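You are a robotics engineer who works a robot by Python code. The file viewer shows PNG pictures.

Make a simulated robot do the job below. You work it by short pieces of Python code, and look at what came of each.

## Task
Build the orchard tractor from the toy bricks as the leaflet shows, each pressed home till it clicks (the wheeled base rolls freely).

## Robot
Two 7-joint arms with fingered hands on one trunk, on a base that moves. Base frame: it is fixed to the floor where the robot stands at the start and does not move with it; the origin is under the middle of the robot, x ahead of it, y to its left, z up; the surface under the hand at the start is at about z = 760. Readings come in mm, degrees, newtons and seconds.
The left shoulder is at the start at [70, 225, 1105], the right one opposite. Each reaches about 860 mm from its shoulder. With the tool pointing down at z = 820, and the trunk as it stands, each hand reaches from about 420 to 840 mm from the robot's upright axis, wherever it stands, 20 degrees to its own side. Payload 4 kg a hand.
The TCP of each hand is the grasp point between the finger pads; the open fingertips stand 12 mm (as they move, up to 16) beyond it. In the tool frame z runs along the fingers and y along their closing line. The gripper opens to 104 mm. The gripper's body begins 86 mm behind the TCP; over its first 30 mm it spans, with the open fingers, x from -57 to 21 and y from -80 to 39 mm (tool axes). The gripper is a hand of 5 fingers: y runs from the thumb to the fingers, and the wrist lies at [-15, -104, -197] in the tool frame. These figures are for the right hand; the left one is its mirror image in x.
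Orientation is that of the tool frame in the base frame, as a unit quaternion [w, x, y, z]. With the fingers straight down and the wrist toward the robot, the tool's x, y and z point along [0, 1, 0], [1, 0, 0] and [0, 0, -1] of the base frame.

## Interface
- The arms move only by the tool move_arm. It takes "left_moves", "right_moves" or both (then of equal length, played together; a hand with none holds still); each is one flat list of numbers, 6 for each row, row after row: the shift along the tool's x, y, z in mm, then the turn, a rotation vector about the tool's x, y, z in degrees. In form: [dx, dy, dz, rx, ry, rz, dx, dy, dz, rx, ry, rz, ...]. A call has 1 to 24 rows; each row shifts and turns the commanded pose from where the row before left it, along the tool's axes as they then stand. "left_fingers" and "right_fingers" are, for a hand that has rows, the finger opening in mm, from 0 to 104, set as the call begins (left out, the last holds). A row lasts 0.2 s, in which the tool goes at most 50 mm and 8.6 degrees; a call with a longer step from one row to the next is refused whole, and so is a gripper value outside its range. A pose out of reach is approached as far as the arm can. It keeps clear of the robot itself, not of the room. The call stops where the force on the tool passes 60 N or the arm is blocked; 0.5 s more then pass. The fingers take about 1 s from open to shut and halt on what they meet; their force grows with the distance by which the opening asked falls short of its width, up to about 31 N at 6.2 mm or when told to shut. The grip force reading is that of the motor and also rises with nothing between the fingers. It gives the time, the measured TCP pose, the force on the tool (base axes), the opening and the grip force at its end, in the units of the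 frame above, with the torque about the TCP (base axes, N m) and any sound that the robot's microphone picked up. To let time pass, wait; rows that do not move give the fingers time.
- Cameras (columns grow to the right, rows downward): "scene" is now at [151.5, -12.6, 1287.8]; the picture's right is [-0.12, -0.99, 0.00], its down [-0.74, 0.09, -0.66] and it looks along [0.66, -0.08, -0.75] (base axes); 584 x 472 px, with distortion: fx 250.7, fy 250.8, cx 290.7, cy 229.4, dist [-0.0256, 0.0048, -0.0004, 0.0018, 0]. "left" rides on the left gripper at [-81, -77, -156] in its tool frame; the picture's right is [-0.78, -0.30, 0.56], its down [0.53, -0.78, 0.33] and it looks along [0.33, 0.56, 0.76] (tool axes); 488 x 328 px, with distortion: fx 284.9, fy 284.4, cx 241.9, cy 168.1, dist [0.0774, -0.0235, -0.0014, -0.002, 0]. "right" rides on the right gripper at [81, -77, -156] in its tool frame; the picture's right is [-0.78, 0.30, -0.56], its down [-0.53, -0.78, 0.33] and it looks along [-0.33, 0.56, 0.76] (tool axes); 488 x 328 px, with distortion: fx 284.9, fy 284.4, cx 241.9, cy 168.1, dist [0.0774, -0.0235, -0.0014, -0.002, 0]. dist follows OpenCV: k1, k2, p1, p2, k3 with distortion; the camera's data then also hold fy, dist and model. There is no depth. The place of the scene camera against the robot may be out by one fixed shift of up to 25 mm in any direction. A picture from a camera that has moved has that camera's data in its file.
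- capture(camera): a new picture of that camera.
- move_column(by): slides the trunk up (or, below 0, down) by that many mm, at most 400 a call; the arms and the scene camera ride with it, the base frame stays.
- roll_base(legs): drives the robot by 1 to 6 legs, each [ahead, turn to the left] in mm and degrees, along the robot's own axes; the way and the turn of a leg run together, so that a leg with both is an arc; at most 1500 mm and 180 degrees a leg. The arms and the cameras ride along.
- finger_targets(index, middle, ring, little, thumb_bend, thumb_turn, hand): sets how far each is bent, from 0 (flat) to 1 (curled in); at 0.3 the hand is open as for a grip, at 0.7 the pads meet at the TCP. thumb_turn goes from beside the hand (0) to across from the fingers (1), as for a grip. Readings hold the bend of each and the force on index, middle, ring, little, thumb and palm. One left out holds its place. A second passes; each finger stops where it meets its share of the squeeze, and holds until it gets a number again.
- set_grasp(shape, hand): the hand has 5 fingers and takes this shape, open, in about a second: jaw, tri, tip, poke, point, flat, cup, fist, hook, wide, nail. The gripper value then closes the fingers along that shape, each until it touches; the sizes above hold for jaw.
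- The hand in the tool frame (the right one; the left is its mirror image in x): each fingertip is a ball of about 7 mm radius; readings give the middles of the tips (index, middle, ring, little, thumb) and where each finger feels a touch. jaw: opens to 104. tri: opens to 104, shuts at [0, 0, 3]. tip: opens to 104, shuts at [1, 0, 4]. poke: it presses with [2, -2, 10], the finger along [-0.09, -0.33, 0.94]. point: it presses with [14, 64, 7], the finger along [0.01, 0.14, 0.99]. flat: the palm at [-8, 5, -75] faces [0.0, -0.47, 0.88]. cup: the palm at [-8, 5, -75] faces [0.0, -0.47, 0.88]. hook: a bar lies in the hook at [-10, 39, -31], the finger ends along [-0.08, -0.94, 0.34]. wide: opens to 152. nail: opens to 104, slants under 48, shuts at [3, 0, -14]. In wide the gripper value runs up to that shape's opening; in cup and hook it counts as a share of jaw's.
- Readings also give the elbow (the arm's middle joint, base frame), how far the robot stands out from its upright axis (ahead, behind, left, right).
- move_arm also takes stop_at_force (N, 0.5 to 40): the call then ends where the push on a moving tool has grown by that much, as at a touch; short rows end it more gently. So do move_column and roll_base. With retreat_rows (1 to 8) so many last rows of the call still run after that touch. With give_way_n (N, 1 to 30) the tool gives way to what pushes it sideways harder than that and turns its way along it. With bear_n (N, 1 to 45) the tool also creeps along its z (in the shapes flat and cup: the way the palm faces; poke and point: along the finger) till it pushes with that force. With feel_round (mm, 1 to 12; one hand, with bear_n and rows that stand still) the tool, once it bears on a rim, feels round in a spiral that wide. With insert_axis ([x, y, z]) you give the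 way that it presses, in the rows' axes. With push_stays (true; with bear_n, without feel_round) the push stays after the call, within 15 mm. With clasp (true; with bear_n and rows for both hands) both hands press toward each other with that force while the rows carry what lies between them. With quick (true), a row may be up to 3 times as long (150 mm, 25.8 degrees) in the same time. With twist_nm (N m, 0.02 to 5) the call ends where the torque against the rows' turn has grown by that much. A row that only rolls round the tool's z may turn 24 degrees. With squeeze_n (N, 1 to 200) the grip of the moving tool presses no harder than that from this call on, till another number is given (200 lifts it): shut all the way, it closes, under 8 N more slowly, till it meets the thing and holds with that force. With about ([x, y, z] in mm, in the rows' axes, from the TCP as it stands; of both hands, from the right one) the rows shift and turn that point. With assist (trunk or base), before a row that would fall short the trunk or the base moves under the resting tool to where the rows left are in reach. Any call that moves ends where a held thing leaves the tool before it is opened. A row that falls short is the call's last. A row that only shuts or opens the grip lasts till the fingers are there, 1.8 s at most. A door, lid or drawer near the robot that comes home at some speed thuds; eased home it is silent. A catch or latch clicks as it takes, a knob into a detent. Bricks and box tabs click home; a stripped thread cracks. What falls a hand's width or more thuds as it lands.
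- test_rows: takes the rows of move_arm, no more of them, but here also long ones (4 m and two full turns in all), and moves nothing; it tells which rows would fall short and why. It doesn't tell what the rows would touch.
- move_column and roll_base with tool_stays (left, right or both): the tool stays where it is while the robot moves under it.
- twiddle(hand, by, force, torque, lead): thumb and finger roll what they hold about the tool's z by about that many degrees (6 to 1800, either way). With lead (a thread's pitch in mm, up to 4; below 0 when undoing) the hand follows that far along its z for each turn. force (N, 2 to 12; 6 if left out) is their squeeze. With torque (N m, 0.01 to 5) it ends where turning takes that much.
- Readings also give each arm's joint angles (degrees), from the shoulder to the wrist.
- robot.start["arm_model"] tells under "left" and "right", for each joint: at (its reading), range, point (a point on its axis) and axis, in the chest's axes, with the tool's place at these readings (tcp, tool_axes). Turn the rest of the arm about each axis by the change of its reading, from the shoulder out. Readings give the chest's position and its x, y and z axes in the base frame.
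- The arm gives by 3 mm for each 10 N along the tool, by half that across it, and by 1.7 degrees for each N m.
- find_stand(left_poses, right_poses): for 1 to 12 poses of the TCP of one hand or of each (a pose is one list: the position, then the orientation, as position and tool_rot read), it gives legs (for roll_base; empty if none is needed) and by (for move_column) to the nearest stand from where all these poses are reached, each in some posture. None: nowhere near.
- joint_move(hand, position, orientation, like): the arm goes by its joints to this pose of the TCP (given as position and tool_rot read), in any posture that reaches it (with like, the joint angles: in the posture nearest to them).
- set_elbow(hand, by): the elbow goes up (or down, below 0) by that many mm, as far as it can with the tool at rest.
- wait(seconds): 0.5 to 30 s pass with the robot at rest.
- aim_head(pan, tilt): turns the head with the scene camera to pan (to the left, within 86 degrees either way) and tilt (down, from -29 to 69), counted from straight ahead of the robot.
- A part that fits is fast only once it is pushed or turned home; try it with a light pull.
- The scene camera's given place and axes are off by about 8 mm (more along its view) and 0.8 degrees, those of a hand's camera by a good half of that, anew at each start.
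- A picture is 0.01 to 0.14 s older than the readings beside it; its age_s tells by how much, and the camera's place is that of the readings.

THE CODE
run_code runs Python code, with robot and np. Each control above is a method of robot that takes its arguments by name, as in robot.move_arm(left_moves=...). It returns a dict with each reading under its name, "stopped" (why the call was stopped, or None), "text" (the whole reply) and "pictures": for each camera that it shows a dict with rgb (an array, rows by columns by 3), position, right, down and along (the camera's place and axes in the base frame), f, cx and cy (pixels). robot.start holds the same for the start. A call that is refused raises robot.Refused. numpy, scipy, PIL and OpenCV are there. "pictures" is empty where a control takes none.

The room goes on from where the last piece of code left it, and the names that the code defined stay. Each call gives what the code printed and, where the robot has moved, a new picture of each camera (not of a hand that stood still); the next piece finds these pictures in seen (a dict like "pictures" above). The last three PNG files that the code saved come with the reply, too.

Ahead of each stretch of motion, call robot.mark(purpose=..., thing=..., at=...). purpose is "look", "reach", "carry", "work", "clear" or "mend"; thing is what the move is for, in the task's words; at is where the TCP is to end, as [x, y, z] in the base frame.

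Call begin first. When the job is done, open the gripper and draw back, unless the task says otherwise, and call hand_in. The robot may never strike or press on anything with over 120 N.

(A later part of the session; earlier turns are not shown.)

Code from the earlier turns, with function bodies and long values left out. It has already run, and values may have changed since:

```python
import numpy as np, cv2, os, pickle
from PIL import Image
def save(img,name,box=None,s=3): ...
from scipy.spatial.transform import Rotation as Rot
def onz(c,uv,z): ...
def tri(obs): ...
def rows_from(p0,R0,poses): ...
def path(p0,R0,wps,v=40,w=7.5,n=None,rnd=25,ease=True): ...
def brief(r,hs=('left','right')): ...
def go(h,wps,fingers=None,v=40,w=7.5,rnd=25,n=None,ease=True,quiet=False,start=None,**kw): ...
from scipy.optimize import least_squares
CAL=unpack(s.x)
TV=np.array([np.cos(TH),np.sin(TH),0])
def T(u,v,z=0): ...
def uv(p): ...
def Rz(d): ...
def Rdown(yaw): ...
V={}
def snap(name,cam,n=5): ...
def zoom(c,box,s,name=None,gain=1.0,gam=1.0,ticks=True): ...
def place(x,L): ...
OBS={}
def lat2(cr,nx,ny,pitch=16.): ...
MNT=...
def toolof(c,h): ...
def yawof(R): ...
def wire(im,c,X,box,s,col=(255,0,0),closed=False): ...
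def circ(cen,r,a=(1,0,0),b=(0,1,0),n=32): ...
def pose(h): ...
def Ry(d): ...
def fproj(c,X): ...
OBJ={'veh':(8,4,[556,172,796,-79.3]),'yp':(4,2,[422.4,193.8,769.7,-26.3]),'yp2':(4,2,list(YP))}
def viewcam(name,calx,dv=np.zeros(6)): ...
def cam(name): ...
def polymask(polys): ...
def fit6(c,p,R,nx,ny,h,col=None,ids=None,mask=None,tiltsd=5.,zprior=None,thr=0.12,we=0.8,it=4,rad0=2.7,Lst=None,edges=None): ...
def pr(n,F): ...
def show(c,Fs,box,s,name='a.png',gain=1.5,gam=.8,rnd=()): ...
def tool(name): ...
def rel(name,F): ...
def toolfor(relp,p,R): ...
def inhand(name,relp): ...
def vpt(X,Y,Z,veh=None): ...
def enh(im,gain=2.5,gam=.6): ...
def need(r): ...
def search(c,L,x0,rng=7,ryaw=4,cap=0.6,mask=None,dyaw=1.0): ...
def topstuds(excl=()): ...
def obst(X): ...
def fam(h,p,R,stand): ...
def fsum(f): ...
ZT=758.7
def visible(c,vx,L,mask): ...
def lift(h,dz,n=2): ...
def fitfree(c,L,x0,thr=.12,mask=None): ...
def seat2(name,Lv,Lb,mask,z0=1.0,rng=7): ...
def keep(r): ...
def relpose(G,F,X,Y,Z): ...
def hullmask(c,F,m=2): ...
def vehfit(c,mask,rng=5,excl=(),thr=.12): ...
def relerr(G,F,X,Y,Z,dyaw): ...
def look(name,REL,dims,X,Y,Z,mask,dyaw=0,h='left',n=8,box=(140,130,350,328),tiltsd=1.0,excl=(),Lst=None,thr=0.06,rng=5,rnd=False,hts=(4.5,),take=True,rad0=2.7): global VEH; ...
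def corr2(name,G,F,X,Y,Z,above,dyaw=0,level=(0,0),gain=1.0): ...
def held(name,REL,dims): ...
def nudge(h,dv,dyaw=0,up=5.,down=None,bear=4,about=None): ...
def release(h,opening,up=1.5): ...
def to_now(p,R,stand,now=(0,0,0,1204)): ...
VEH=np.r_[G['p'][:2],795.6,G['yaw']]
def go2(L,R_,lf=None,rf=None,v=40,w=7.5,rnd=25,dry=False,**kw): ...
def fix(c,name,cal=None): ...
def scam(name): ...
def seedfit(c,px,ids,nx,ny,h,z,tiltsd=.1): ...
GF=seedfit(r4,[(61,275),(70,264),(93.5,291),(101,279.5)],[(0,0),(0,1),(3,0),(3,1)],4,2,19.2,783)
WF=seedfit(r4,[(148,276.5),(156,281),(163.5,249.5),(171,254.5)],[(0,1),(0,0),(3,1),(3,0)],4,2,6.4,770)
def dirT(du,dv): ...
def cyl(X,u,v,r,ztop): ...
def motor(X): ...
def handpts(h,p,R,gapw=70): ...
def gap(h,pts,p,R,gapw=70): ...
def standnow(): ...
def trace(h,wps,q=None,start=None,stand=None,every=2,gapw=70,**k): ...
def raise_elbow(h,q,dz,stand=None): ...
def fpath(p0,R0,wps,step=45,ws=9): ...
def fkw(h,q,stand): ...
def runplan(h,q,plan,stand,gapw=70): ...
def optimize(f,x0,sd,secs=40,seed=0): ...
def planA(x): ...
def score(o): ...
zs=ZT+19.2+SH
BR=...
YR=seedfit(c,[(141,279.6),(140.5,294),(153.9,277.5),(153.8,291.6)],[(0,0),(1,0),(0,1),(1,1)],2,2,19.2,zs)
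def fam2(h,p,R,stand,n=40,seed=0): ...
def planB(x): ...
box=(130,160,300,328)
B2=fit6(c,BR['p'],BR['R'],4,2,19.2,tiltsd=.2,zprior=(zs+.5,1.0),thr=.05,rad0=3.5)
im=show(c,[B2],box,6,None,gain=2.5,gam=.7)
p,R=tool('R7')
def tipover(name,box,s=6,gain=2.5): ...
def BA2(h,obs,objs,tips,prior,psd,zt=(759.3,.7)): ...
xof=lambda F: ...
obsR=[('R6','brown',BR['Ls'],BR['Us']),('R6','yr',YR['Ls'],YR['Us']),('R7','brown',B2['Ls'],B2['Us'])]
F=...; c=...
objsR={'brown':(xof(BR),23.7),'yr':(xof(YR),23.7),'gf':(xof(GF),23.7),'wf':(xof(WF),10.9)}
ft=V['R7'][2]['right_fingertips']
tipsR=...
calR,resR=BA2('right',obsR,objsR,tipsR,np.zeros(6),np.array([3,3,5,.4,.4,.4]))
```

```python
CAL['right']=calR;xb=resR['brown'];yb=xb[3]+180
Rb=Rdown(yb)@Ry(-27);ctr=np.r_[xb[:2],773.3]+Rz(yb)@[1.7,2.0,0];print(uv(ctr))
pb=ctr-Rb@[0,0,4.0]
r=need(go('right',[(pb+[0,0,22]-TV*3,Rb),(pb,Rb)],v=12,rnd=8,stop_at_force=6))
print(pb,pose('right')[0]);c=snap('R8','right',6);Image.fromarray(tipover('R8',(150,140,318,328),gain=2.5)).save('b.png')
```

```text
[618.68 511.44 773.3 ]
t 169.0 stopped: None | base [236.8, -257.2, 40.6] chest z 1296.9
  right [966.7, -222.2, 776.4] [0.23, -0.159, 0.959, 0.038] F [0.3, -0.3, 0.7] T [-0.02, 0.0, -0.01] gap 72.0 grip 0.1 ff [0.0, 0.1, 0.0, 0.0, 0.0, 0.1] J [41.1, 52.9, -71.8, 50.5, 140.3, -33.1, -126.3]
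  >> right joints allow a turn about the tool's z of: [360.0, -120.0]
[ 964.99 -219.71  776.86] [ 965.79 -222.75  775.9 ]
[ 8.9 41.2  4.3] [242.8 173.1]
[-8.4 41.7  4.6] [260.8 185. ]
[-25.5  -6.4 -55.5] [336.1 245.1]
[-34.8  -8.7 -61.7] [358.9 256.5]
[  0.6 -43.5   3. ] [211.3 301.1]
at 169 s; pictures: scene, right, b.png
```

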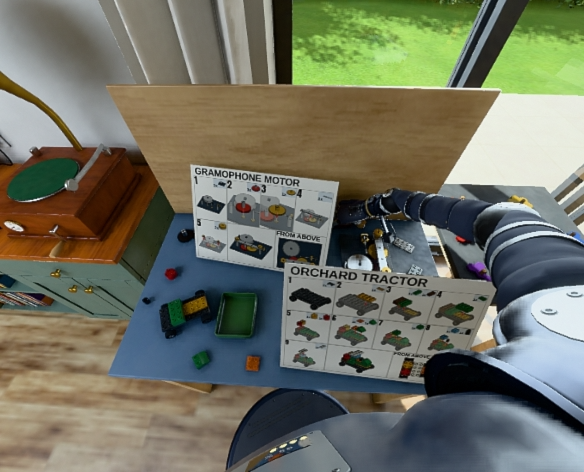

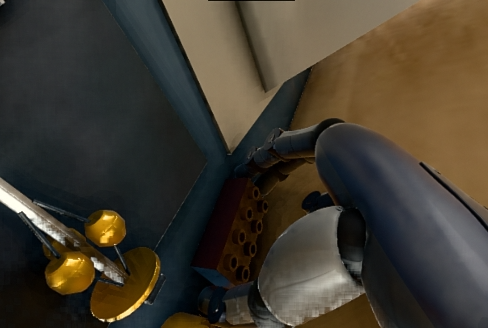

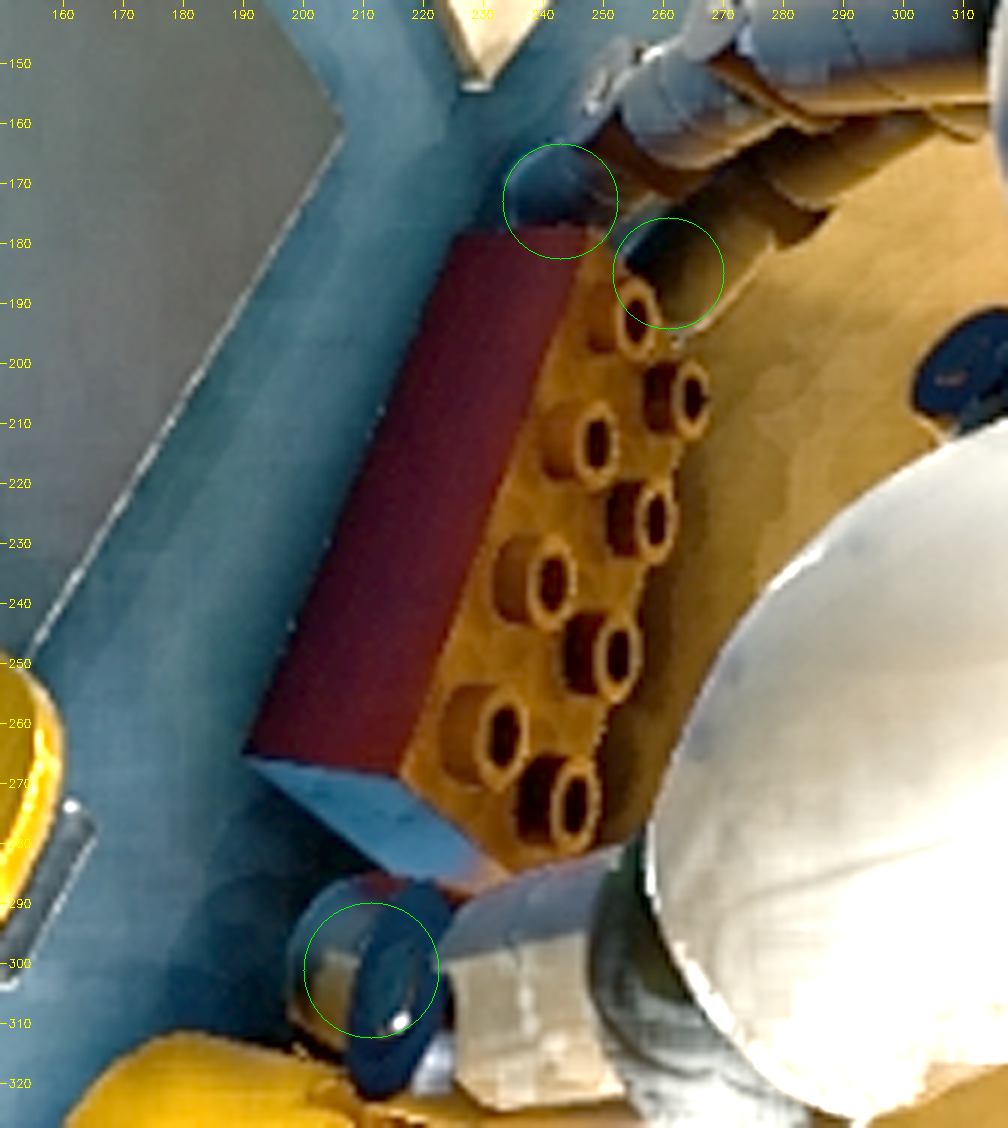

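```python
r=need(keep(robot.move_arm(right_moves=[0]*6,right_fingers=50,squeeze_n=10)));brief(r,('right',));print(r['right_fingertips'],r.get('right_touch'))
c=snap('R9','right',6);c=cam('R9')
B3=fit6(c,xb[:3],Rz(xb[3]),4,2,19.2,tiltsd=2,zprior=(783.3,1.5),thr=.05,rad0=3.5);pr('brown',B3);print(uv(B3['p']))
RELB=rel('R9',B3);print(RELB)
show(c,[B3],(150,140,318,328),5,'b.png',gain=2.5,gam=.7)
print([uv(k).round(1) for k in onz(c,[(229,154.5),(207,160),(155,248.5)],763)],[uv(k).round(1) for k in onz(c,[(207,160),(155,248.5)],766)],[uv(k).round(1) for k in onz(c,[(207,160),(155,248.5)],768)])
```

```text
t 169.9 stopped: None | base [236.8, -257.2, 40.6] chest z 1296.9
  right [966.4, -222.2, 776.5] [0.23, -0.158, 0.96, 0.039] F [-0.9, -0.3, 0.8] T [0.01, 0.0, -0.01] gap 60.5 grip 9.8 ff [4.5, 3.1, 0.1, 0.0, 6.7, 0.0] J [41.0, 52.9, -71.7, 50.6, 140.3, -33.1, -126.3]
  >> right joints allow a turn about the tool's z of: [360.0, -120.0]
[[9.6, 35.7, 4.0], [-8.7, 36.2, 4.0], [-25.3, -7.9, -57.5], [-36.3, -7.6, -64.5], [-0.1, -38.2, 2.8]] [[8.9, 33.6, 5.5], [-9.3, 30.8, 3.0], None, None, [0.3, -32.4, 2.9]]
Traceback (most recent call last):
  File "code118", line 3, in <module>
    B3=fit6(c,xb[:3],Rz(xb[3]),4,2,19.2,tiltsd=2,zprior=(783.3,1.5),thr=.05,rad0=3.5);pr('brown',B3);print(uv(B3['p']))
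  File "code38", line 55, in fit6
    so=studs(c,p,R,L,rad0 if k==0 else 1.5,G);ok=[i for i,(u,s) in enumerate(so) if u is not None and s>thr and not(mask is not None and mask(u[None])[0])]
  File "code38", line 18, in studs
    dx=(m[i,j-1]-m[i,j+1])/(2*(m[i,j-1]-2*m[i,j]+m[i,j+1])-1e-9);dy=(m[i-1,j]-m[i+1,j])/(2*(m[i-1,j]-2*m[i,j]+m[i+1,j])-1e-9)
                 ~^^^^^^^
IndexError: index 23 is out of bounds for axis 1 with size 23
at 170 s; pictures: scene, right
```

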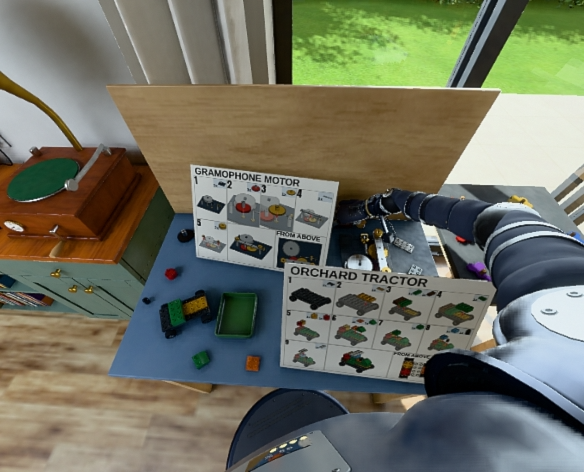

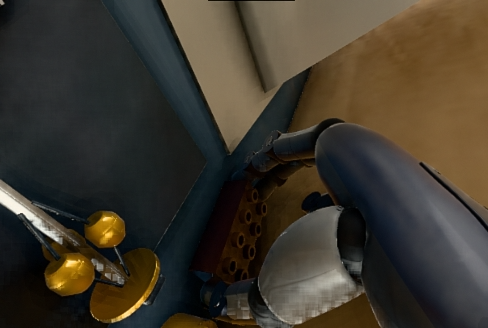

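```python
x_,sc=search(c,lat2([(a,b) for a in range(4) for b in range(2)],4,2),xb,rng=5,ryaw=3)
B3=fit6(c,x_[:3],Rz(x_[3]),4,2,19.2,tiltsd=2,zprior=(783.3,1.5),thr=.05,rad0=2.7);pr('brown',B3);print(uv(B3['p']))
RELB=rel('R9',B3);print(RELB)
show(c,[B3],(150,140,318,328),5,'b.png',gain=2.5,gam=.7)
print([uv(k).round(1) for k in onz(c,[(229,154.5),(207,160),(155,248.5)],763)],[uv(k).round(1) for k in onz(c,[(207,160),(155,248.5)],766)],[uv(k).round(1) for k in onz(c,[(207,160),(155,248.5)],768)])
print(tri([(cam('R6'),(117,212)),(cam('R8'),(207,160))]),uv(tri([(cam('R6'),(117,212)),(cam('R8'),(207,160))])[0]))
print(uv(tri([(cam('R6'),(138.5,193)),(cam('R8'),(229,154.5))])[0]))
```

```text
brown p [ 970.51 -221.34  781.68] yaw -71.22 tilt [ 0.21 -0.21] studs 8 edge 0 rms 0.15 sd [0.67 0.68 0.54 0.38 0.45 0.44]
[621.68 514.65 781.68]
(array([-7.16, -0.27, -2.69]), array([[-0.  , -0.89, -0.46],
       [-1.  ,  0.  , -0.  ],
       [ 0.  ,  0.46, -0.89]]))
[array([578.1, 483.7, 763. ]), array([599.2, 469.1, 763. ]), array([661.2, 469.5, 763. ])] [array([602.1, 466.6, 766. ]), array([662.5, 467. , 766. ])] [array([604.1, 464.9, 768. ]), array([663.3, 465.4, 768. ])]
(array([ 915.93, -221.1 ,  772.81]), [array([-0.3, -0.3]), array([0.3, 0.9])]) [609.3  461.49 772.81]
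[575.33 486.38 760.25]
at 170 s; pictures: b.png
```

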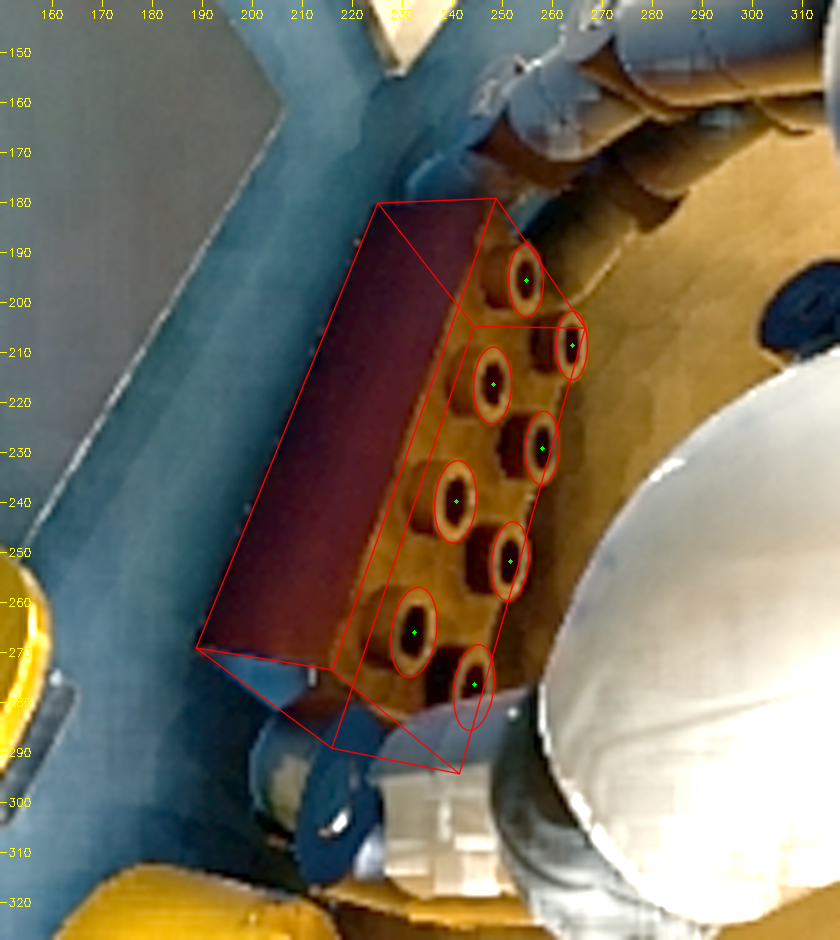

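```python
p,R=pose('right');pbr=p+R@RELB[0];Rbr=R@RELB[1]
tp,tR=toolfor(RELB,T(625,486,pbr[2]),Rz(100.5-yb)@Rbr)
robot.mark(purpose='work',thing='brown 2x4 brick: draw it away from the back board',at=[float(k) for k in tp])
r=need(go('right',[(p+[0,0,3]-TV*5,R),(tp+[0,0,3]+TV*3,tR),(tp,tR)],v=10,w=3,rnd=3,stop_at_force=6))
c=snap('R10','right',6);c=cam('R10');pi,Ri=inhand('R10',RELB)
B4=fit6(c,pi,Ri,4,2,19.2,tiltsd=2,zprior=(pi[2],1.5),thr=.05);pr('brown',B4);print(uv(B4['p']))
show(c,[B4],(100,100,318,328),4,'b.png',gain=2.5,gam=.7);print(rel('R10',B4))
```

```text
t 172.2 stopped: None | base [236.8, -257.2, 40.6] chest z 1296.9
  right [935.9, -231.2, 776.6] [0.232, -0.09, 0.968, 0.022] F [1.0, -0.1, 1.6] T [0.07, 0.04, -0.01] gap 58.3 grip 9.4 ff [6.2, 4.5, 0.0, 0.0, 9.0, 0.0] J [38.3, 59.4, -75.8, 65.9, 138.0, -17.5, -114.5]
  >> right joints allow a turn about the tool's z of: [360.0, -200.0]
brown p [ 941.24 -230.65  782.68] yaw -79.28 tilt [0.18 0.07] studs 8 edge 0 rms 0.12 sd [0.7  0.5  0.49 0.35 0.46 0.43]
[624.24 484.05 782.68]
(array([-7.29,  0.01, -2.97]), array([[-0.  , -0.89, -0.46],
       [-1.  ,  0.  ,  0.  ],
       [-0.  ,  0.46, -0.89]]))
at 172 s; pictures: scene, right, b.png
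```

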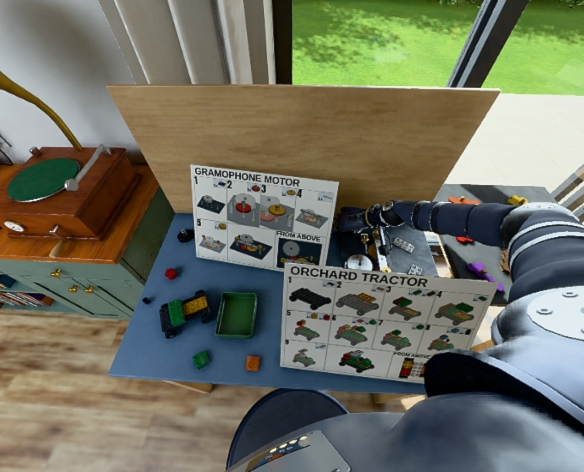

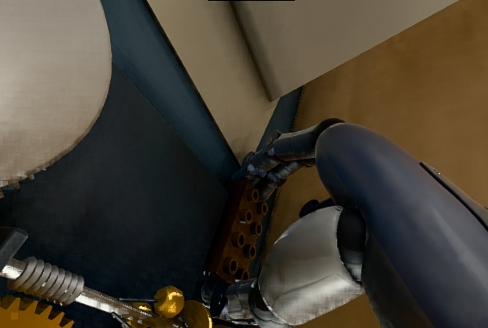

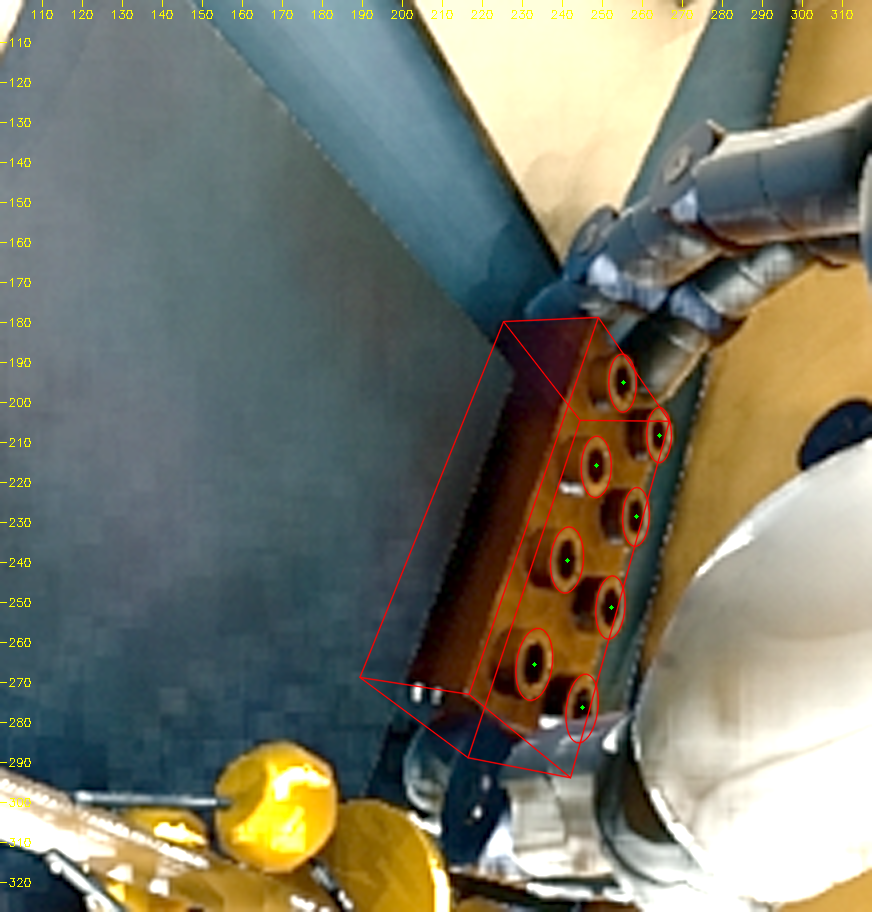

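```python
yb2=100.7;Rb2=Rdown(yb2)@Ry(-5);cb2=T(624.8,483.3,773.8);pb2=cb2-Rb2@[0,0,3.8]
H,rad=handpts('right',pb2,Rb2,72);print((obst(H)-rad).round(),(motor(H)-rad).round())
trace('right',[(pb2,Rb2)],every=1)
robot.mark(purpose='reach',thing='brown 2x4 brick: upright grip',at=[float(k) for k in pb2])
p,R=pose('right')
rows=[0]*12+rows_from(p,R,path(p,R,[(pb2,Rb2)],w=5))
r=need(keep(robot.move_arm(right_moves=rows,right_fingers=70,stop_at_force=8)));brief(r,('right',))
c=snap('R11','right',6);c=cam('R11')
x_,sc=search(c,lat2([(a,b) for a in range(4) for b in range(2)],4,2),np.r_[T(624.8,483.3,783.3),yb2-180],rng=5,ryaw=3)
B5=fit6(c,x_[:3],Rz(x_[3]),4,2,19.2,tiltsd=.3,zprior=(783.3,1.5),thr=.05);pr('brown',B5);print(uv(B5['p']));print(rel('R11',B5))
show(c,[B5],(150,130,318,328),5,'b.png',gain=2.5,gam=.7)
```

```text
[112. 109.  61.  44.  55.  63.  43.  66.  44.  54.  55.  52.  27.  13.  18.   9.  68.  12.  47.  16.  46.  25.  20.] [ 80.  99.  83.  89.  14.  90.  96.  88.  93.   7.  16.  34.  76.  88.  75. 106.  80.  81.  67.  78.  60.  77. 105.]
0 [626. 479. 777.] q [  41   59  -78   63  138  -22 -111] e 0 sw 106 elbow [ 842.  197. 1158.] (64, 31, -3)
1 [625. 480. 777.] q [  46   56  -81   56  137  -31 -106] e 0 sw 106 elbow [ 825.  209. 1159.] (53, 23, 1)
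2 [625. 482. 777.] q [  49   52  -82   47  138  -42 -103] e 0 sw 105 elbow [ 802.  221. 1155.] (27, 15, 5)
3 [625. 483. 778.] q [  50   49  -83   41  138  -48 -103] e 0 sw 104 elbow [ 786.  227. 1151.] (13, 9, 7)
min gaps (arm, hand, motor) [13  9 -3] max err 0.2
t 174.9 stopped: None | base [236.8, -257.2, 40.6] chest z 1296.9
  right [939.9, -231.6, 775.0] [0.042, -0.092, 0.995, 0.003] F [-0.4, 0.7, -0.4] T [0.01, 0.03, -0.01] gap 70.1 grip 0.1 ff [0.0, 0.0, 0.0, 0.0, 0.0, 0.0] J [49.6, 49.0, -81.3, 40.7, 137.0, -48.0, -101.9]
  >> right joints allow a turn about the tool's z of: [40.0, -20.0]
brown p [ 940.29 -232.69  781.85] yaw -79.68 tilt [ 0.02 -0.01] studs 8 edge 0 rms 0.12 sd [0.31 0.33 0.53 0.27 0.28 0.24]
[626.02 482.66 781.85]
(array([-0.03, -0.29, -6.8 ]), array([[ 0.  , -1.  , -0.09],
       [-1.  , -0.  , -0.  ],
       [ 0.  ,  0.09, -1.  ]]))
at 175 s; pictures: scene, right, b.png
```

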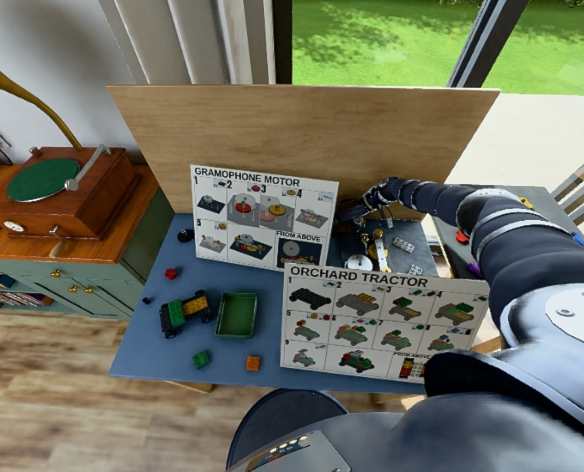

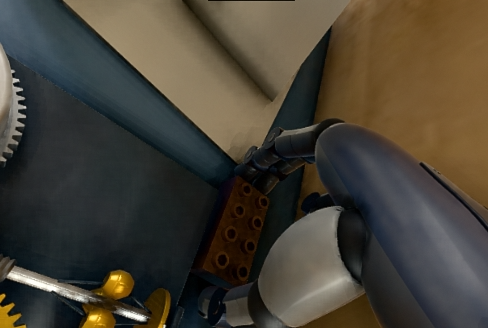

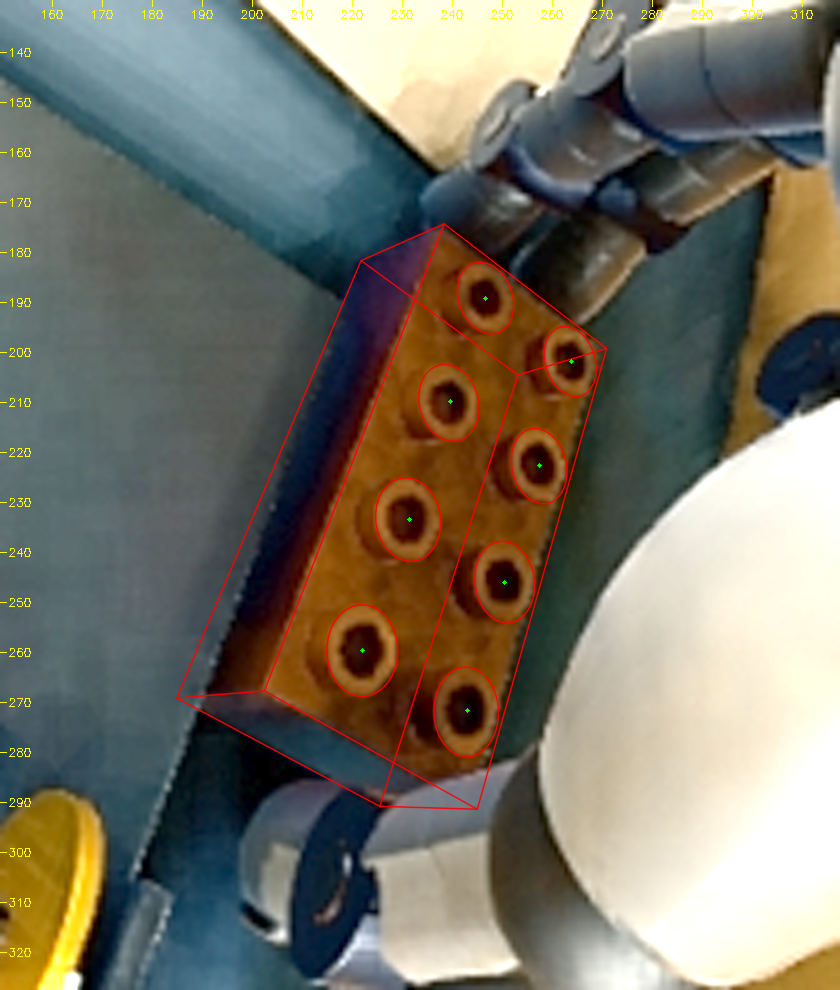

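```python
r=need(keep(robot.move_arm(right_moves=[0]*6,right_fingers=45,squeeze_n=22)));brief(r,('right',));print(r['right_fingertips'],r.get('right_touch'))
c=snap('R12','right',6);c=cam('R12')
B6=fit6(c,B5['p'],B5['R'],4,2,19.2,tiltsd=2,zprior=(782,2),thr=.05);pr('brown',B6);RELB=rel('R12',B6);print(RELB)
show(c,[B6],(150,130,318,328),5,'b.png',gain=2.5,gam=.7)
qn=np.array(r['right_joint angles']);p,R=pose('right');st=standnow()
pV,RV=toolfor(RELB,vpt(-48,0,19.2),Rz(VEH[3]-90));print(pV,yawof(RV))
first=(p+[0,0,30]-TV*3,Rdown(yb2)@Ry(-8))
qg2=runplan('right',qn,[first],st);print(qg2);qg2=qg2[4]
def planB(x): return [(T(*x[:3]),Rdown(x[3])@Ry(x[4])),(T(*x[5:8]),Rdown(x[8])@Ry(x[9])),(T(*x[10:13]),Rdown(x[13])@Ry(x[14])),(pV+[0,0,50],RV),(pV,RV)]
x0=[636,472,870,98,-14, 640,440,1065,85,0, 300,280,1065,60,0]
print(runplan('right',qg2,planB(x0),st))
xB=optimize(lambda x:score(runplan('right',qg2,planB(x),st)),x0,np.array([12,12,30,8,6, 25,25,20,12,10, 40,40,30,12,10.]),secs=70)
print(xB.round(),runplan('right',qg2,planB(xB),st))
qq=trace('right',[first]+planB(xB),every=1)
```

```text
t 176.1 stopped: None | base [236.8, -257.2, 40.6] chest z 1296.9
  right [940.0, -231.5, 775.0] [0.042, -0.092, 0.995, 0.003] F [0.0, 0.2, -0.3] T [0.02, -0.02, 0.02] gap 55.3 grip 22.6 ff [10.5, 10.6, 0.0, 0.0, 21.0, 0.1] J [49.6, 49.0, -81.3, 40.7, 137.0, -48.0, -101.8]
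  >> right joints allow a turn about the tool's z of: [40.0, -20.0]
[[9.3, 36.8, 3.5], [-8.9, 36.9, 4.0], [-24.7, -6.4, -60.2], [-35.9, -7.8, -65.5], [0.3, -36.8, 3.3]] [[9.0, 31.7, 3.9], [-8.9, 31.3, 4.2], None, None, [0.5, -31.5, 3.1]]
brown p [ 940.16 -231.89  781.86] yaw -80.64 tilt [-0.47  0.1 ] studs 8 edge 0 rms 0.12 sd [0.39 0.4  0.66 0.54 0.65 0.33]
(array([ 0.05,  0.44, -6.85]), array([[ 0.02, -1.  , -0.08],
       [-1.  , -0.02,  0.  ],
       [-0.  ,  0.08, -1.  ]]))
[494.91 190.4  807.98] 41.111451570599826
(26, 999, np.float64(24.017831387635162), np.float64(0.1498641308883714), array([ 51.09,  55.98, -82.86,  53.66, 134.29, -42.  , -97.34]), 1)
(43, 14, np.float64(-2.0556068722646614), np.float64(0.07824309009776831), array([  56.81,  -17.04, -105.77,   56.1 ,   25.66,  -72.27,   93.68]), 25)
tries 549 best 54.80101397350682
[ 630.  468.  810.  103.  -11.  683.  374. 1046.   82.   -6.  280.  367. 1046.   46.   18.] (45, 36, np.float64(-7.262043720440019), np.float64(0.09163286187104966), array([  54.85,  -16.57, -102.56,   56.1 ,   22.53,  -73.11,   91.71]), 26)
0 [626. 479. 796.] q [ 50  54 -82  51 135 -43 -99] e 0 sw 104 elbow [ 813.  221. 1166.] (25, 16, 10)
1 [634. 461. 827.] q [ 51  63 -84  66 132 -36 -94] e 0 sw 107 elbow [ 854.  206. 1195.] (52, 38, 18)
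2 [642. 447. 863.] q [ 55  70 -87  77 127 -34 -84] e 0 sw 108 elbow [ 881.  194. 1224.] (70, 48, 32)
3 [650. 433. 899.] q [ 59  77 -89  86 122 -33 -73] e 0 sw 108 elbow [ 903.  178. 1248.] (88, 37, 65)
4 [658. 418. 935.] q [ 63  82 -89  93 116 -34 -63] e 0 sw 106 elbow [ 922.  159. 1268.] (105, 38, 101)
5 [666. 404. 971.] q [ 66  88 -88 100 111 -36 -54] e 0 sw 104 elbow [ 938.  138. 1284.] (122, 46, 139)
6 [ 674.  390. 1007.] q [ 68  93 -86 106 108 -39 -46] e 0 sw 102 elbow [ 952.  115. 1297.] (139, 62, 178)
7 [ 673.  376. 1042.] q [ 70  96 -83 111 104 -43 -36] e 0 sw 99 elbow [ 961.   98. 1305.] (156, 77, 212)
8 [ 634.  374. 1046.] q [ 71  92 -81 113  97 -43 -22] e 0 sw 97 elbow [ 951.  117. 1298.] (158, 53, 218)
9 [ 595.  373. 1046.] q [ 71  87 -81 115  90 -43  -8] e 0 sw 95 elbow [ 937.  141. 1289.] (159, 40, 226)
10 [ 555.  372. 1046.] q [ 72  82 -81 115  83 -44   4] e 0 sw 93 elbow [ 919.  165. 1279.] (159, 44, 229)
11 [ 515.  372. 1046.] q [ 72  76 -81 115  76 -46  16] e 0 sw 91 elbow [ 897.  188. 1270.] (160, 47, 235)
12 [ 476.  371. 1046.] q [ 72  70 -80 114  71 -48  27] e 0 sw 89 elbow [ 871.  211. 1261.] (161, 51, 248)
13 [ 436.  370. 1046.] q [ 73  64 -80 112  66 -50  37] e 0 sw 87 elbow [ 843.  231. 1252.] (163, 55, 266)
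14 [ 397.  369. 1046.] q [ 73  57 -80 109  62 -52  45] e 0 sw 85 elbow [ 811.  248. 1243.] (164, 59, 290)
15 [ 357.  369. 1046.] q [ 73  51 -80 106  59 -54  53] e 0 sw 83 elbow [ 777.  261. 1235.] (166, 63, 317)
16 [ 318.  368. 1046.] q [ 73  45 -79 102  56 -56  59] e 0 sw 81 elbow [ 742.  271. 1228.] (165, 67, 347)
17 [ 280.  361. 1040.] q [ 73  38 -79  99  53 -58  66] e 0 sw 80 elbow [ 707.  276. 1219.] (159, 73, 375)
18 [ 258.  336. 1020.] q [ 72  33 -81  99  46 -62  72] e 0 sw 79 elbow [ 679.  276. 1209.] (149, 87, 382)
19 [238. 310. 998.] q [ 70  28 -84  99  41 -66  77] e 0 sw 79 elbow [ 651.  273. 1197.] (124, 101, 391)
20 [219. 284. 976.] q [ 69  22 -86  97  36 -70  81] e 0 sw 78 elbow [ 620.  266. 1185.] (103, 115, 400)
21 [199. 257. 954.] q [ 67  16 -89  94  32 -73  84] e 0 sw 77 elbow [ 588.  255. 1173.] (84, 129, 411)
22 [180. 231. 932.] q [ 66  10 -91  90  30 -76  87] e 0 sw 76 elbow [ 555.  240. 1162.] (69, 143, 424)
23 [160. 204. 909.] q [ 64   3 -93  85  27 -78  89] e 0 sw 75 elbow [ 522.  220. 1151.] (58, 157, 440)
24 [140. 178. 887.] q [ 62  -4 -95  78  26 -80  90] e 0 sw 74 elbow [ 490.  194. 1141.] (53, 171, 459)
25 [121. 152. 864.] q [ 59 -11 -98  69  24 -80  90] e 0 sw 73 elbow [ 459.  161. 1132.] (55, 184, 480)
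26 [114. 143. 828.] q [  56  -15 -100   60   22  -76   91] e 0 sw 72 elbow [ 447.  136. 1119.] (54, 178, 484)
27 [114. 143. 808.] q [  54  -16 -101   56   21  -73   91] e 0 sw 72 elbow [ 446.  127. 1111.] (53, 171, 482)
min gaps (arm, hand, motor) [25 16 10] max err 0.3
at 176 s; pictures: scene, right, b.png
```

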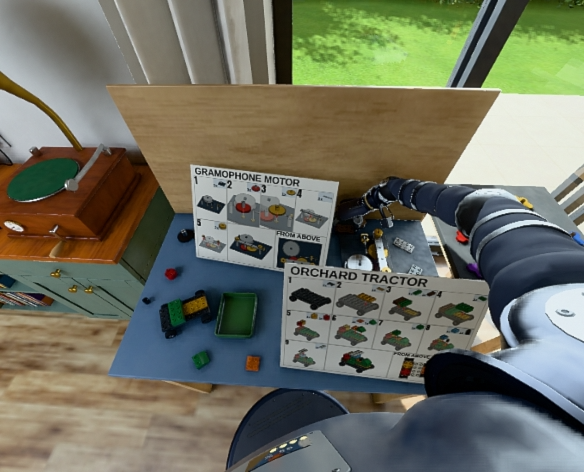

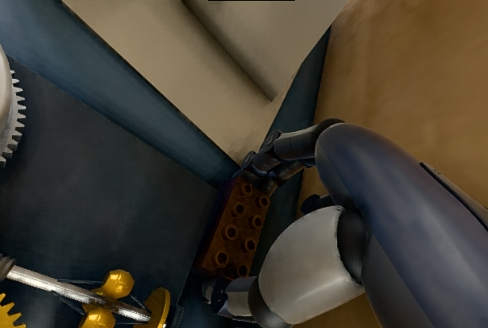

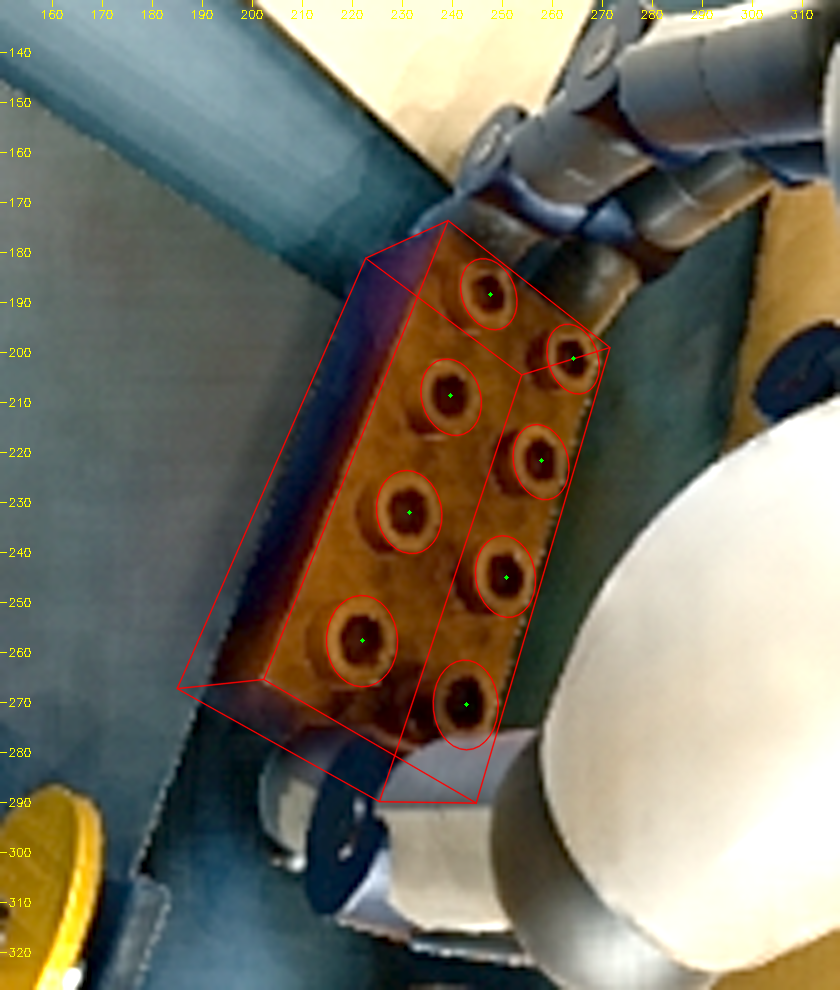

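```python
def score2(o): return min(o[0],45)+min(o[1],30)+6*min(o[2],1)-3*o[3]-0.4*o[5]
x0=[645,468,870,98,-12, 648,448,1062,85,0, 300,300,1065,60,0]
print(runplan('right',qg2,planB(x0),st))
xB=optimize(lambda x:score2(runplan('right',qg2,planB(x),st)),x0,np.array([10,10,30,8,6, 15,15,12,12,10, 30,30,20,12,10.]),secs=60)
print(xB.round(),runplan('right',qg2,planB(xB),st))
qq=trace('right',[first]+planB(xB),every=1)
```

```text
(42, 23, np.float64(-1.5882955099337437), np.float64(0.06715321565078901), array([  56.56,  -16.98, -105.37,   56.1 ,   25.27,  -72.38,   93.43]), 26)
tries 453 best 60.96078815809384
[ 642.  481.  846.   88.  -21.  638.  458. 1069.   85.    1.  284.  298. 1029.   60.   -5.] (47, 21, np.float64(0.9939178141132459), np.float64(0.2009062421952126), array([  58.81,  -17.64, -109.09,   56.11,   28.88,  -71.29,   95.67]), 26)
0 [626. 481. 796.] q [ 50  54 -82  50 135 -44 -99] e 0 sw 104 elbow [ 812.  221. 1166.] (23, 14, 12)
1 [631. 481. 819.] q [ 52  62 -85  64 131 -31 -91] e 0 sw 107 elbow [ 846.  210. 1190.] (49, 19, 16)
2 [638. 481. 835.] q [ 55  67 -91  74 123 -20 -80] e 0 sw 110 elbow [ 866.  203. 1210.] (75, 22, 29)
3 [641. 479. 864.] q [ 63  71 -99  82 112 -15 -64] e 0 sw 112 elbow [ 879.  199. 1236.] (88, 24, 40)
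4 [641. 475. 903.] q [ 69  74 -99  85 111 -23 -59] e 0 sw 109 elbow [ 889.  193. 1254.] (80, 25, 73)
5 [640. 471. 941.] q [ 73  76 -98  87 111 -31 -55] e 0 sw 105 elbow [ 898.  187. 1266.] (73, 24, 110)
6 [640. 467. 980.] q [ 78  78 -96  88 112 -39 -52] e 0 sw 102 elbow [ 903.  182. 1276.] (65, 21, 147)
7 [ 639.  463. 1019.] q [ 82  79 -94  88 114 -47 -49] e 0 sw 98 elbow [ 906.  179. 1284.] (57, 22, 186)
8 [ 636.  458. 1057.] q [ 86  79 -92  87 115 -55 -45] e 0 sw 94 elbow [ 906.  180. 1290.] (50, 22, 224)
9 [ 603.  442. 1065.] q [ 87  78 -93  94 109 -52 -34] e 0 sw 93 elbow [ 904.  182. 1292.] (69, 30, 237)
10 [ 568.  426. 1061.] q [ 88  77 -94 100 101 -49 -21] e 0 sw 93 elbow [ 897.  190. 1292.] (91, 25, 246)
11 [ 533.  410. 1057.] q [ 88  74 -95 105  92 -47  -7] e 0 sw 94 elbow [ 885.  201. 1292.] (113, 27, 248)
12 [ 497.  394. 1053.] q [ 88  70 -96 109  82 -46   7] e 0 sw 94 elbow [ 868.  216. 1291.] (135, 38, 250)
13 [ 462.  378. 1049.] q [ 88  65 -97 112  72 -48  20] e 0 sw 94 elbow [ 846.  232. 1290.] (156, 52, 257)
14 [ 426.  362. 1045.] q [ 88  60 -97 113  64 -51  33] e 0 sw 94 elbow [ 818.  249. 1287.] (178, 67, 270)
15 [ 391.  346. 1041.] q [ 87  53 -97 114  58 -55  43] e 0 sw 93 elbow [ 785.  264. 1283.] (183, 82, 287)
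16 [ 356.  330. 1037.] q [ 86  46 -97 113  53 -59  52] e 0 sw 93 elbow [ 747.  276. 1278.] (170, 97, 308)
17 [ 320.  314. 1033.] q [ 85  39 -96 111  49 -64  59] e 0 sw 92 elbow [ 706.  285. 1273.] (163, 111, 333)
18 [ 286.  297. 1026.] q [ 84  32 -96 108  47 -69  66] e 0 sw 91 elbow [ 664.  287. 1266.] (158, 125, 358)
19 [ 260.  276. 1005.] q [ 82  25 -97 106  43 -72  72] e 0 sw 91 elbow [ 629.  284. 1251.] (141, 136, 372)
20 [237. 255. 982.] q [ 79  19 -98 102  40 -74  77] e 0 sw 89 elbow [ 597.  276. 1234.] (123, 144, 387)
21 [214. 234. 958.] q [ 76  13 -99  98  37 -77  82] e 0 sw 88 elbow [ 564.  264. 1216.] (108, 153, 405)
22 [191. 213. 935.] q [  73    7 -100   93   34  -78   86] e 0 sw 86 elbow [ 533.  247. 1199.] (94, 161, 426)
23 [168. 192. 912.] q [  70    1 -101   86   33  -79   89] e 0 sw 84 elbow [ 504.  225. 1182.] (82, 170, 444)
24 [145. 170. 889.] q [  67   -6 -102   78   31  -80   92] e 0 sw 82 elbow [ 476.  198. 1166.] (74, 178, 462)
25 [122. 150. 864.] q [  64  -12 -103   69   30  -79   93] e 0 sw 80 elbow [ 450.  166. 1151.] (70, 186, 481)
26 [114. 143. 828.] q [  59  -16 -106   60   28  -75   94] e 0 sw 80 elbow [ 440.  142. 1134.] (64, 178, 484)
27 [114. 143. 808.] q [  57  -17 -107   56   27  -72   94] e 0 sw 79 elbow [ 439.  132. 1126.] (61, 171, 482)
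min gaps (arm, hand, motor) [23 14 12] max err 0.3
at 176 s; pictures: none, as the robot has not moved
```

```python
xB=np.array([644,480,848,90,-19, 643,458,1078,85,1, 284,296,1040,58,-5.])
wps=[first]+planB(xB)[:3]+[(pV+[0,0,40],RV)]
ps=path(*pose('right'),wps,v=46);print(len(ps));qq=trace('right',wps,every=0,v=46)
robot.mark(purpose='carry',thing='brown 2x4 brick',at=[float(k) for k in pV])
assert len(ps)<=24
r=need(go('right',wps,v=46));print(qq.round())
c=snap('R13','right',8);save(enh(c['rgb'],2,.7),'b.png',s=2)
```

```text
24
min gaps (arm, hand, motor) [24 15 11] max err 0.2
t 181.3 stopped: None | base [236.8, -257.2, 40.6] chest z 1298.3
  right [494.2, 191.1, 849.8] [0.039, 0.411, 0.91, -0.015] F [-0.3, 0.8, 0.3] T [0.02, 0.02, -0.03] gap 53.7 grip 21.7 ff [11.2, 10.3, 0.0, 0.1, 21.5, 0.1] J [54.5, -14.3, -94.7, 63.4, 18.8, -80.4, 87.1]
  >> right joints allow a turn about the tool's z of: [0.0, -110.0]
[  61.  -15. -103.   64.   28.  -78.   93.]
at 181 s; pictures: scene, right, b.png
```

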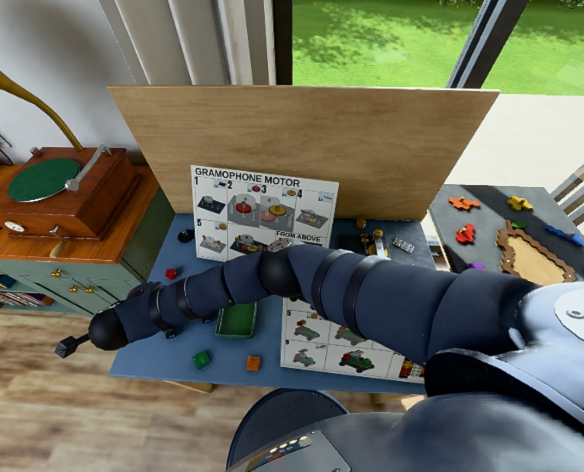

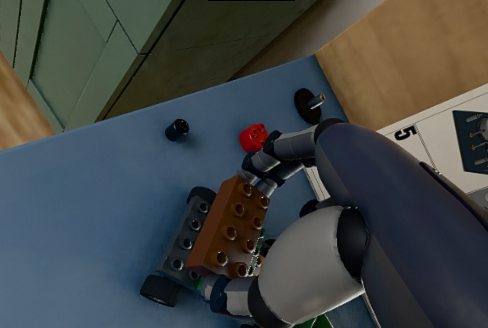

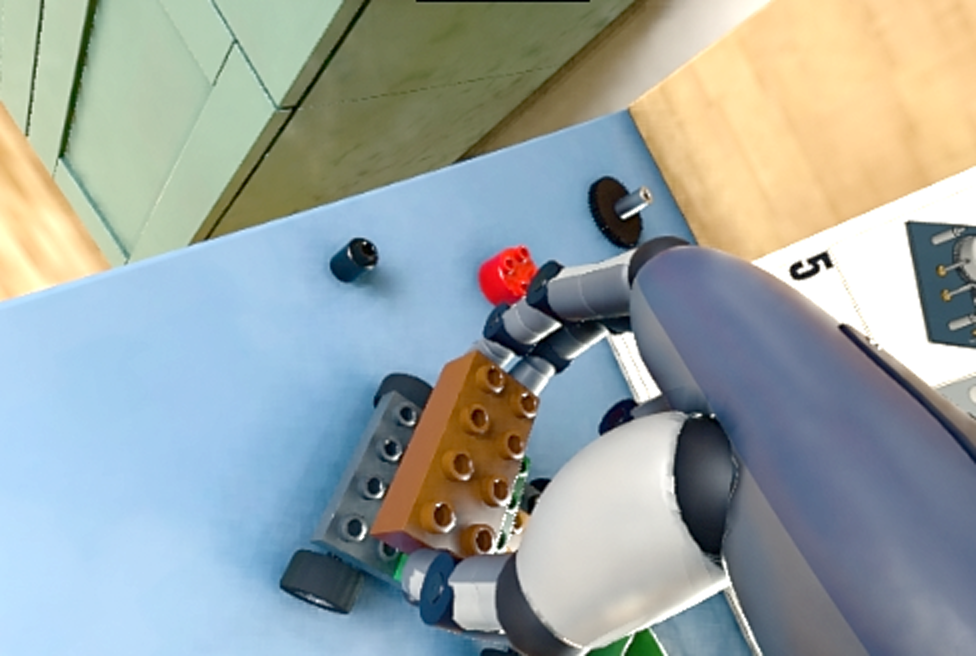

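```python
RM64=polymask([[(198,274),(232,277),(256,274),(260,250),(285,222),(300,200),(316,190),(314,130),(345,118),(488,215),(488,328),(198,328)],[(236,168),(244,150),(270,128),(345,116),(320,162),(290,180),(272,196),(255,184),(240,174)]])
BOXR=(130,150,300,328)
trace('right',[(pV,RV)],every=1)
F,G,Fs=look('R13',RELB,(4,2,19.2),-48,0,0,RM64,dyaw=-90,h='right',box=BOXR,take=False,hts=(),rng=7)
print(rel('R13',F))
```

```text
0 [115. 142. 839.] q [ 54 -15 -95  62  18 -79  87] e 0 sw 66 elbow [ 453.  133. 1111.] (50, 182, 485)
1 [115. 143. 818.] q [ 52 -16 -96  58  17 -76  88] e 0 sw 66 elbow [ 452.  124. 1104.] (49, 175, 483)
2 [114. 143. 808.] q [ 51 -16 -97  56  17 -74  88] e 0 sw 66 elbow [ 451.  119. 1101.] (50, 171, 482)
min gaps (arm, hand, motor) [ 49 171 482] max err 0.1
Traceback (most recent call last):
  File "code125", line 4, in <module>
    F,G,Fs=look('R13',RELB,(4,2,19.2),-48,0,0,RM64,dyaw=-90,h='right',box=BOXR,take=False,hts=(),rng=7)
           ~~~~^^^^^^^^^^^^^^^^^^^^^^^^^^^^^^^^^^^^^^^^^^^^^^^^^^^^^^^^^^^^^^^^^^^^^^^^^^^^^^^^^^^^^^^^
  File "code76", line 21, in look
    m2=hullmask(c,F);G=vehfit(c,lambda Q:mask(Q)|m2(Q),rng,excl);pr('veh',G)
                       ~~~~~~^^^^^^^^^^^^^^^^^^^^^^^^^^^^^^^^^^^
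  File "code76", line 12, in vehfit
    L=visible(c,VEH,topstuds(excl),mask);x,sc=search(c,L,VEH,rng=rng,ryaw=2,mask=mask)
                                              ~~~~~~^^^^^^^^^^^^^^^^^^^^^^^^^^^^^^^^^^
  File "code57", line 4, in search
    L=np.array(L,float);x0=np.array(x0,float);G=logimg(c);Rv=Rz(x0[3]);E=np.abs(L[:,:2]).max()*1.45+rng+8;g=np.arange(-E,E,.5);A,B=np.meshgrid(g,g);maps={}
                                                                                ~^^^^^^
IndexError: too many indices for array: array is 1-dimensional, but 2 were indexed
at 181 s; pictures: none, as the robot has not moved
```

```python
c=cam('R13');pi,Ri=inhand('R13',RELB)
F=fit6(c,pi,Ri,4,2,19.2,mask=RM64,tiltsd=1,thr=.06,zprior=(pi[2],6));pr('brown',F);print(rel('R13',F))
im=show(c,[F],BOXR,5,None,gain=2,gam=.6)
for l in topstuds():wire(im,c,place(VEH,circ(l,4.8)),BOXR,5,(0,255,255))
Image.fromarray(im).save('a.png')
```

```text
brown p [491.41 192.71 856.59] yaw -140.51 tilt [-0.16  1.47] studs 8 edge 0 rms 0.28 sd [0.77 0.15 0.92 0.65 0.64 0.41]
(array([ 1.56, -0.33, -8.09]), array([[ 0.03, -1.  , -0.06],
       [-1.  , -0.03,  0.02],
       [-0.02,  0.06, -1.  ]]))
at 181 s; pictures: a.png
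```

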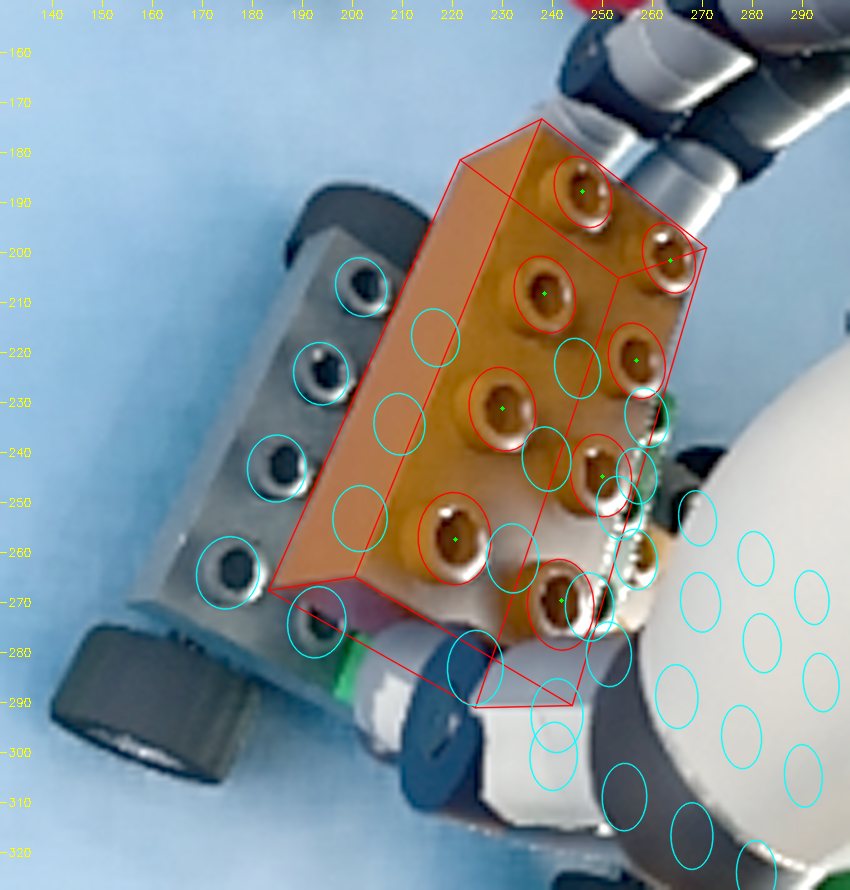

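```python
L0=np.array([[-56,y,0] for y in(-24,-8,8,24)],float)
G=fit6(c,VEH[:3],Rz(VEH[3]),8,4,9.6,Lst=L0,thr=.05,tiltsd=.05,zprior=(VEH[2],.7),rad0=2.2);pr('veh',G);print(G['Us'])
for nm,FF in(('now',F),('R12',held('R13',RELB,(4,2,19.2)))):print(nm,relerr(G,FF,-48,0,0,-90))
im=show(c,[],(150,180,230,300),9,None,gain=2,gam=.6)
for l in L0:wire(im,c,G['p']+circ(l,4.8)@G['R'].T,(150,180,230,300),9,(0,255,255))
wire(im,c,G['p']+np.array([(-63.9,-31.9,-4.5),(-63.9,31.9,-4.5),(0,31.9,-4.5),(0,-31.9,-4.5)])@G['R'].T,(150,180,230,300),9,(255,255,0),True)
Image.fromarray(im).save('a.png')
```

```text
veh p [527.21 154.57 795.49] yaw -49.57 tilt [0. 0.] studs 4 edge 0 rms 0.09 sd [0.44 0.25 0.6  0.05 0.05 0.34]
[[176.73 263.29]
 [186.16 242.51]
 [194.83 223.83]
 [202.57 206.23]]
now (array([-3.75, -2.86, 41.9 ]), np.float64(-0.9388244717906105), array([-1.22,  0.84]))
R12 (array([-2.53, -1.65, 40.78]), np.float64(-0.2767005824751436), array([-0.3 , -0.16]))
at 181 s; pictures: a.png
```

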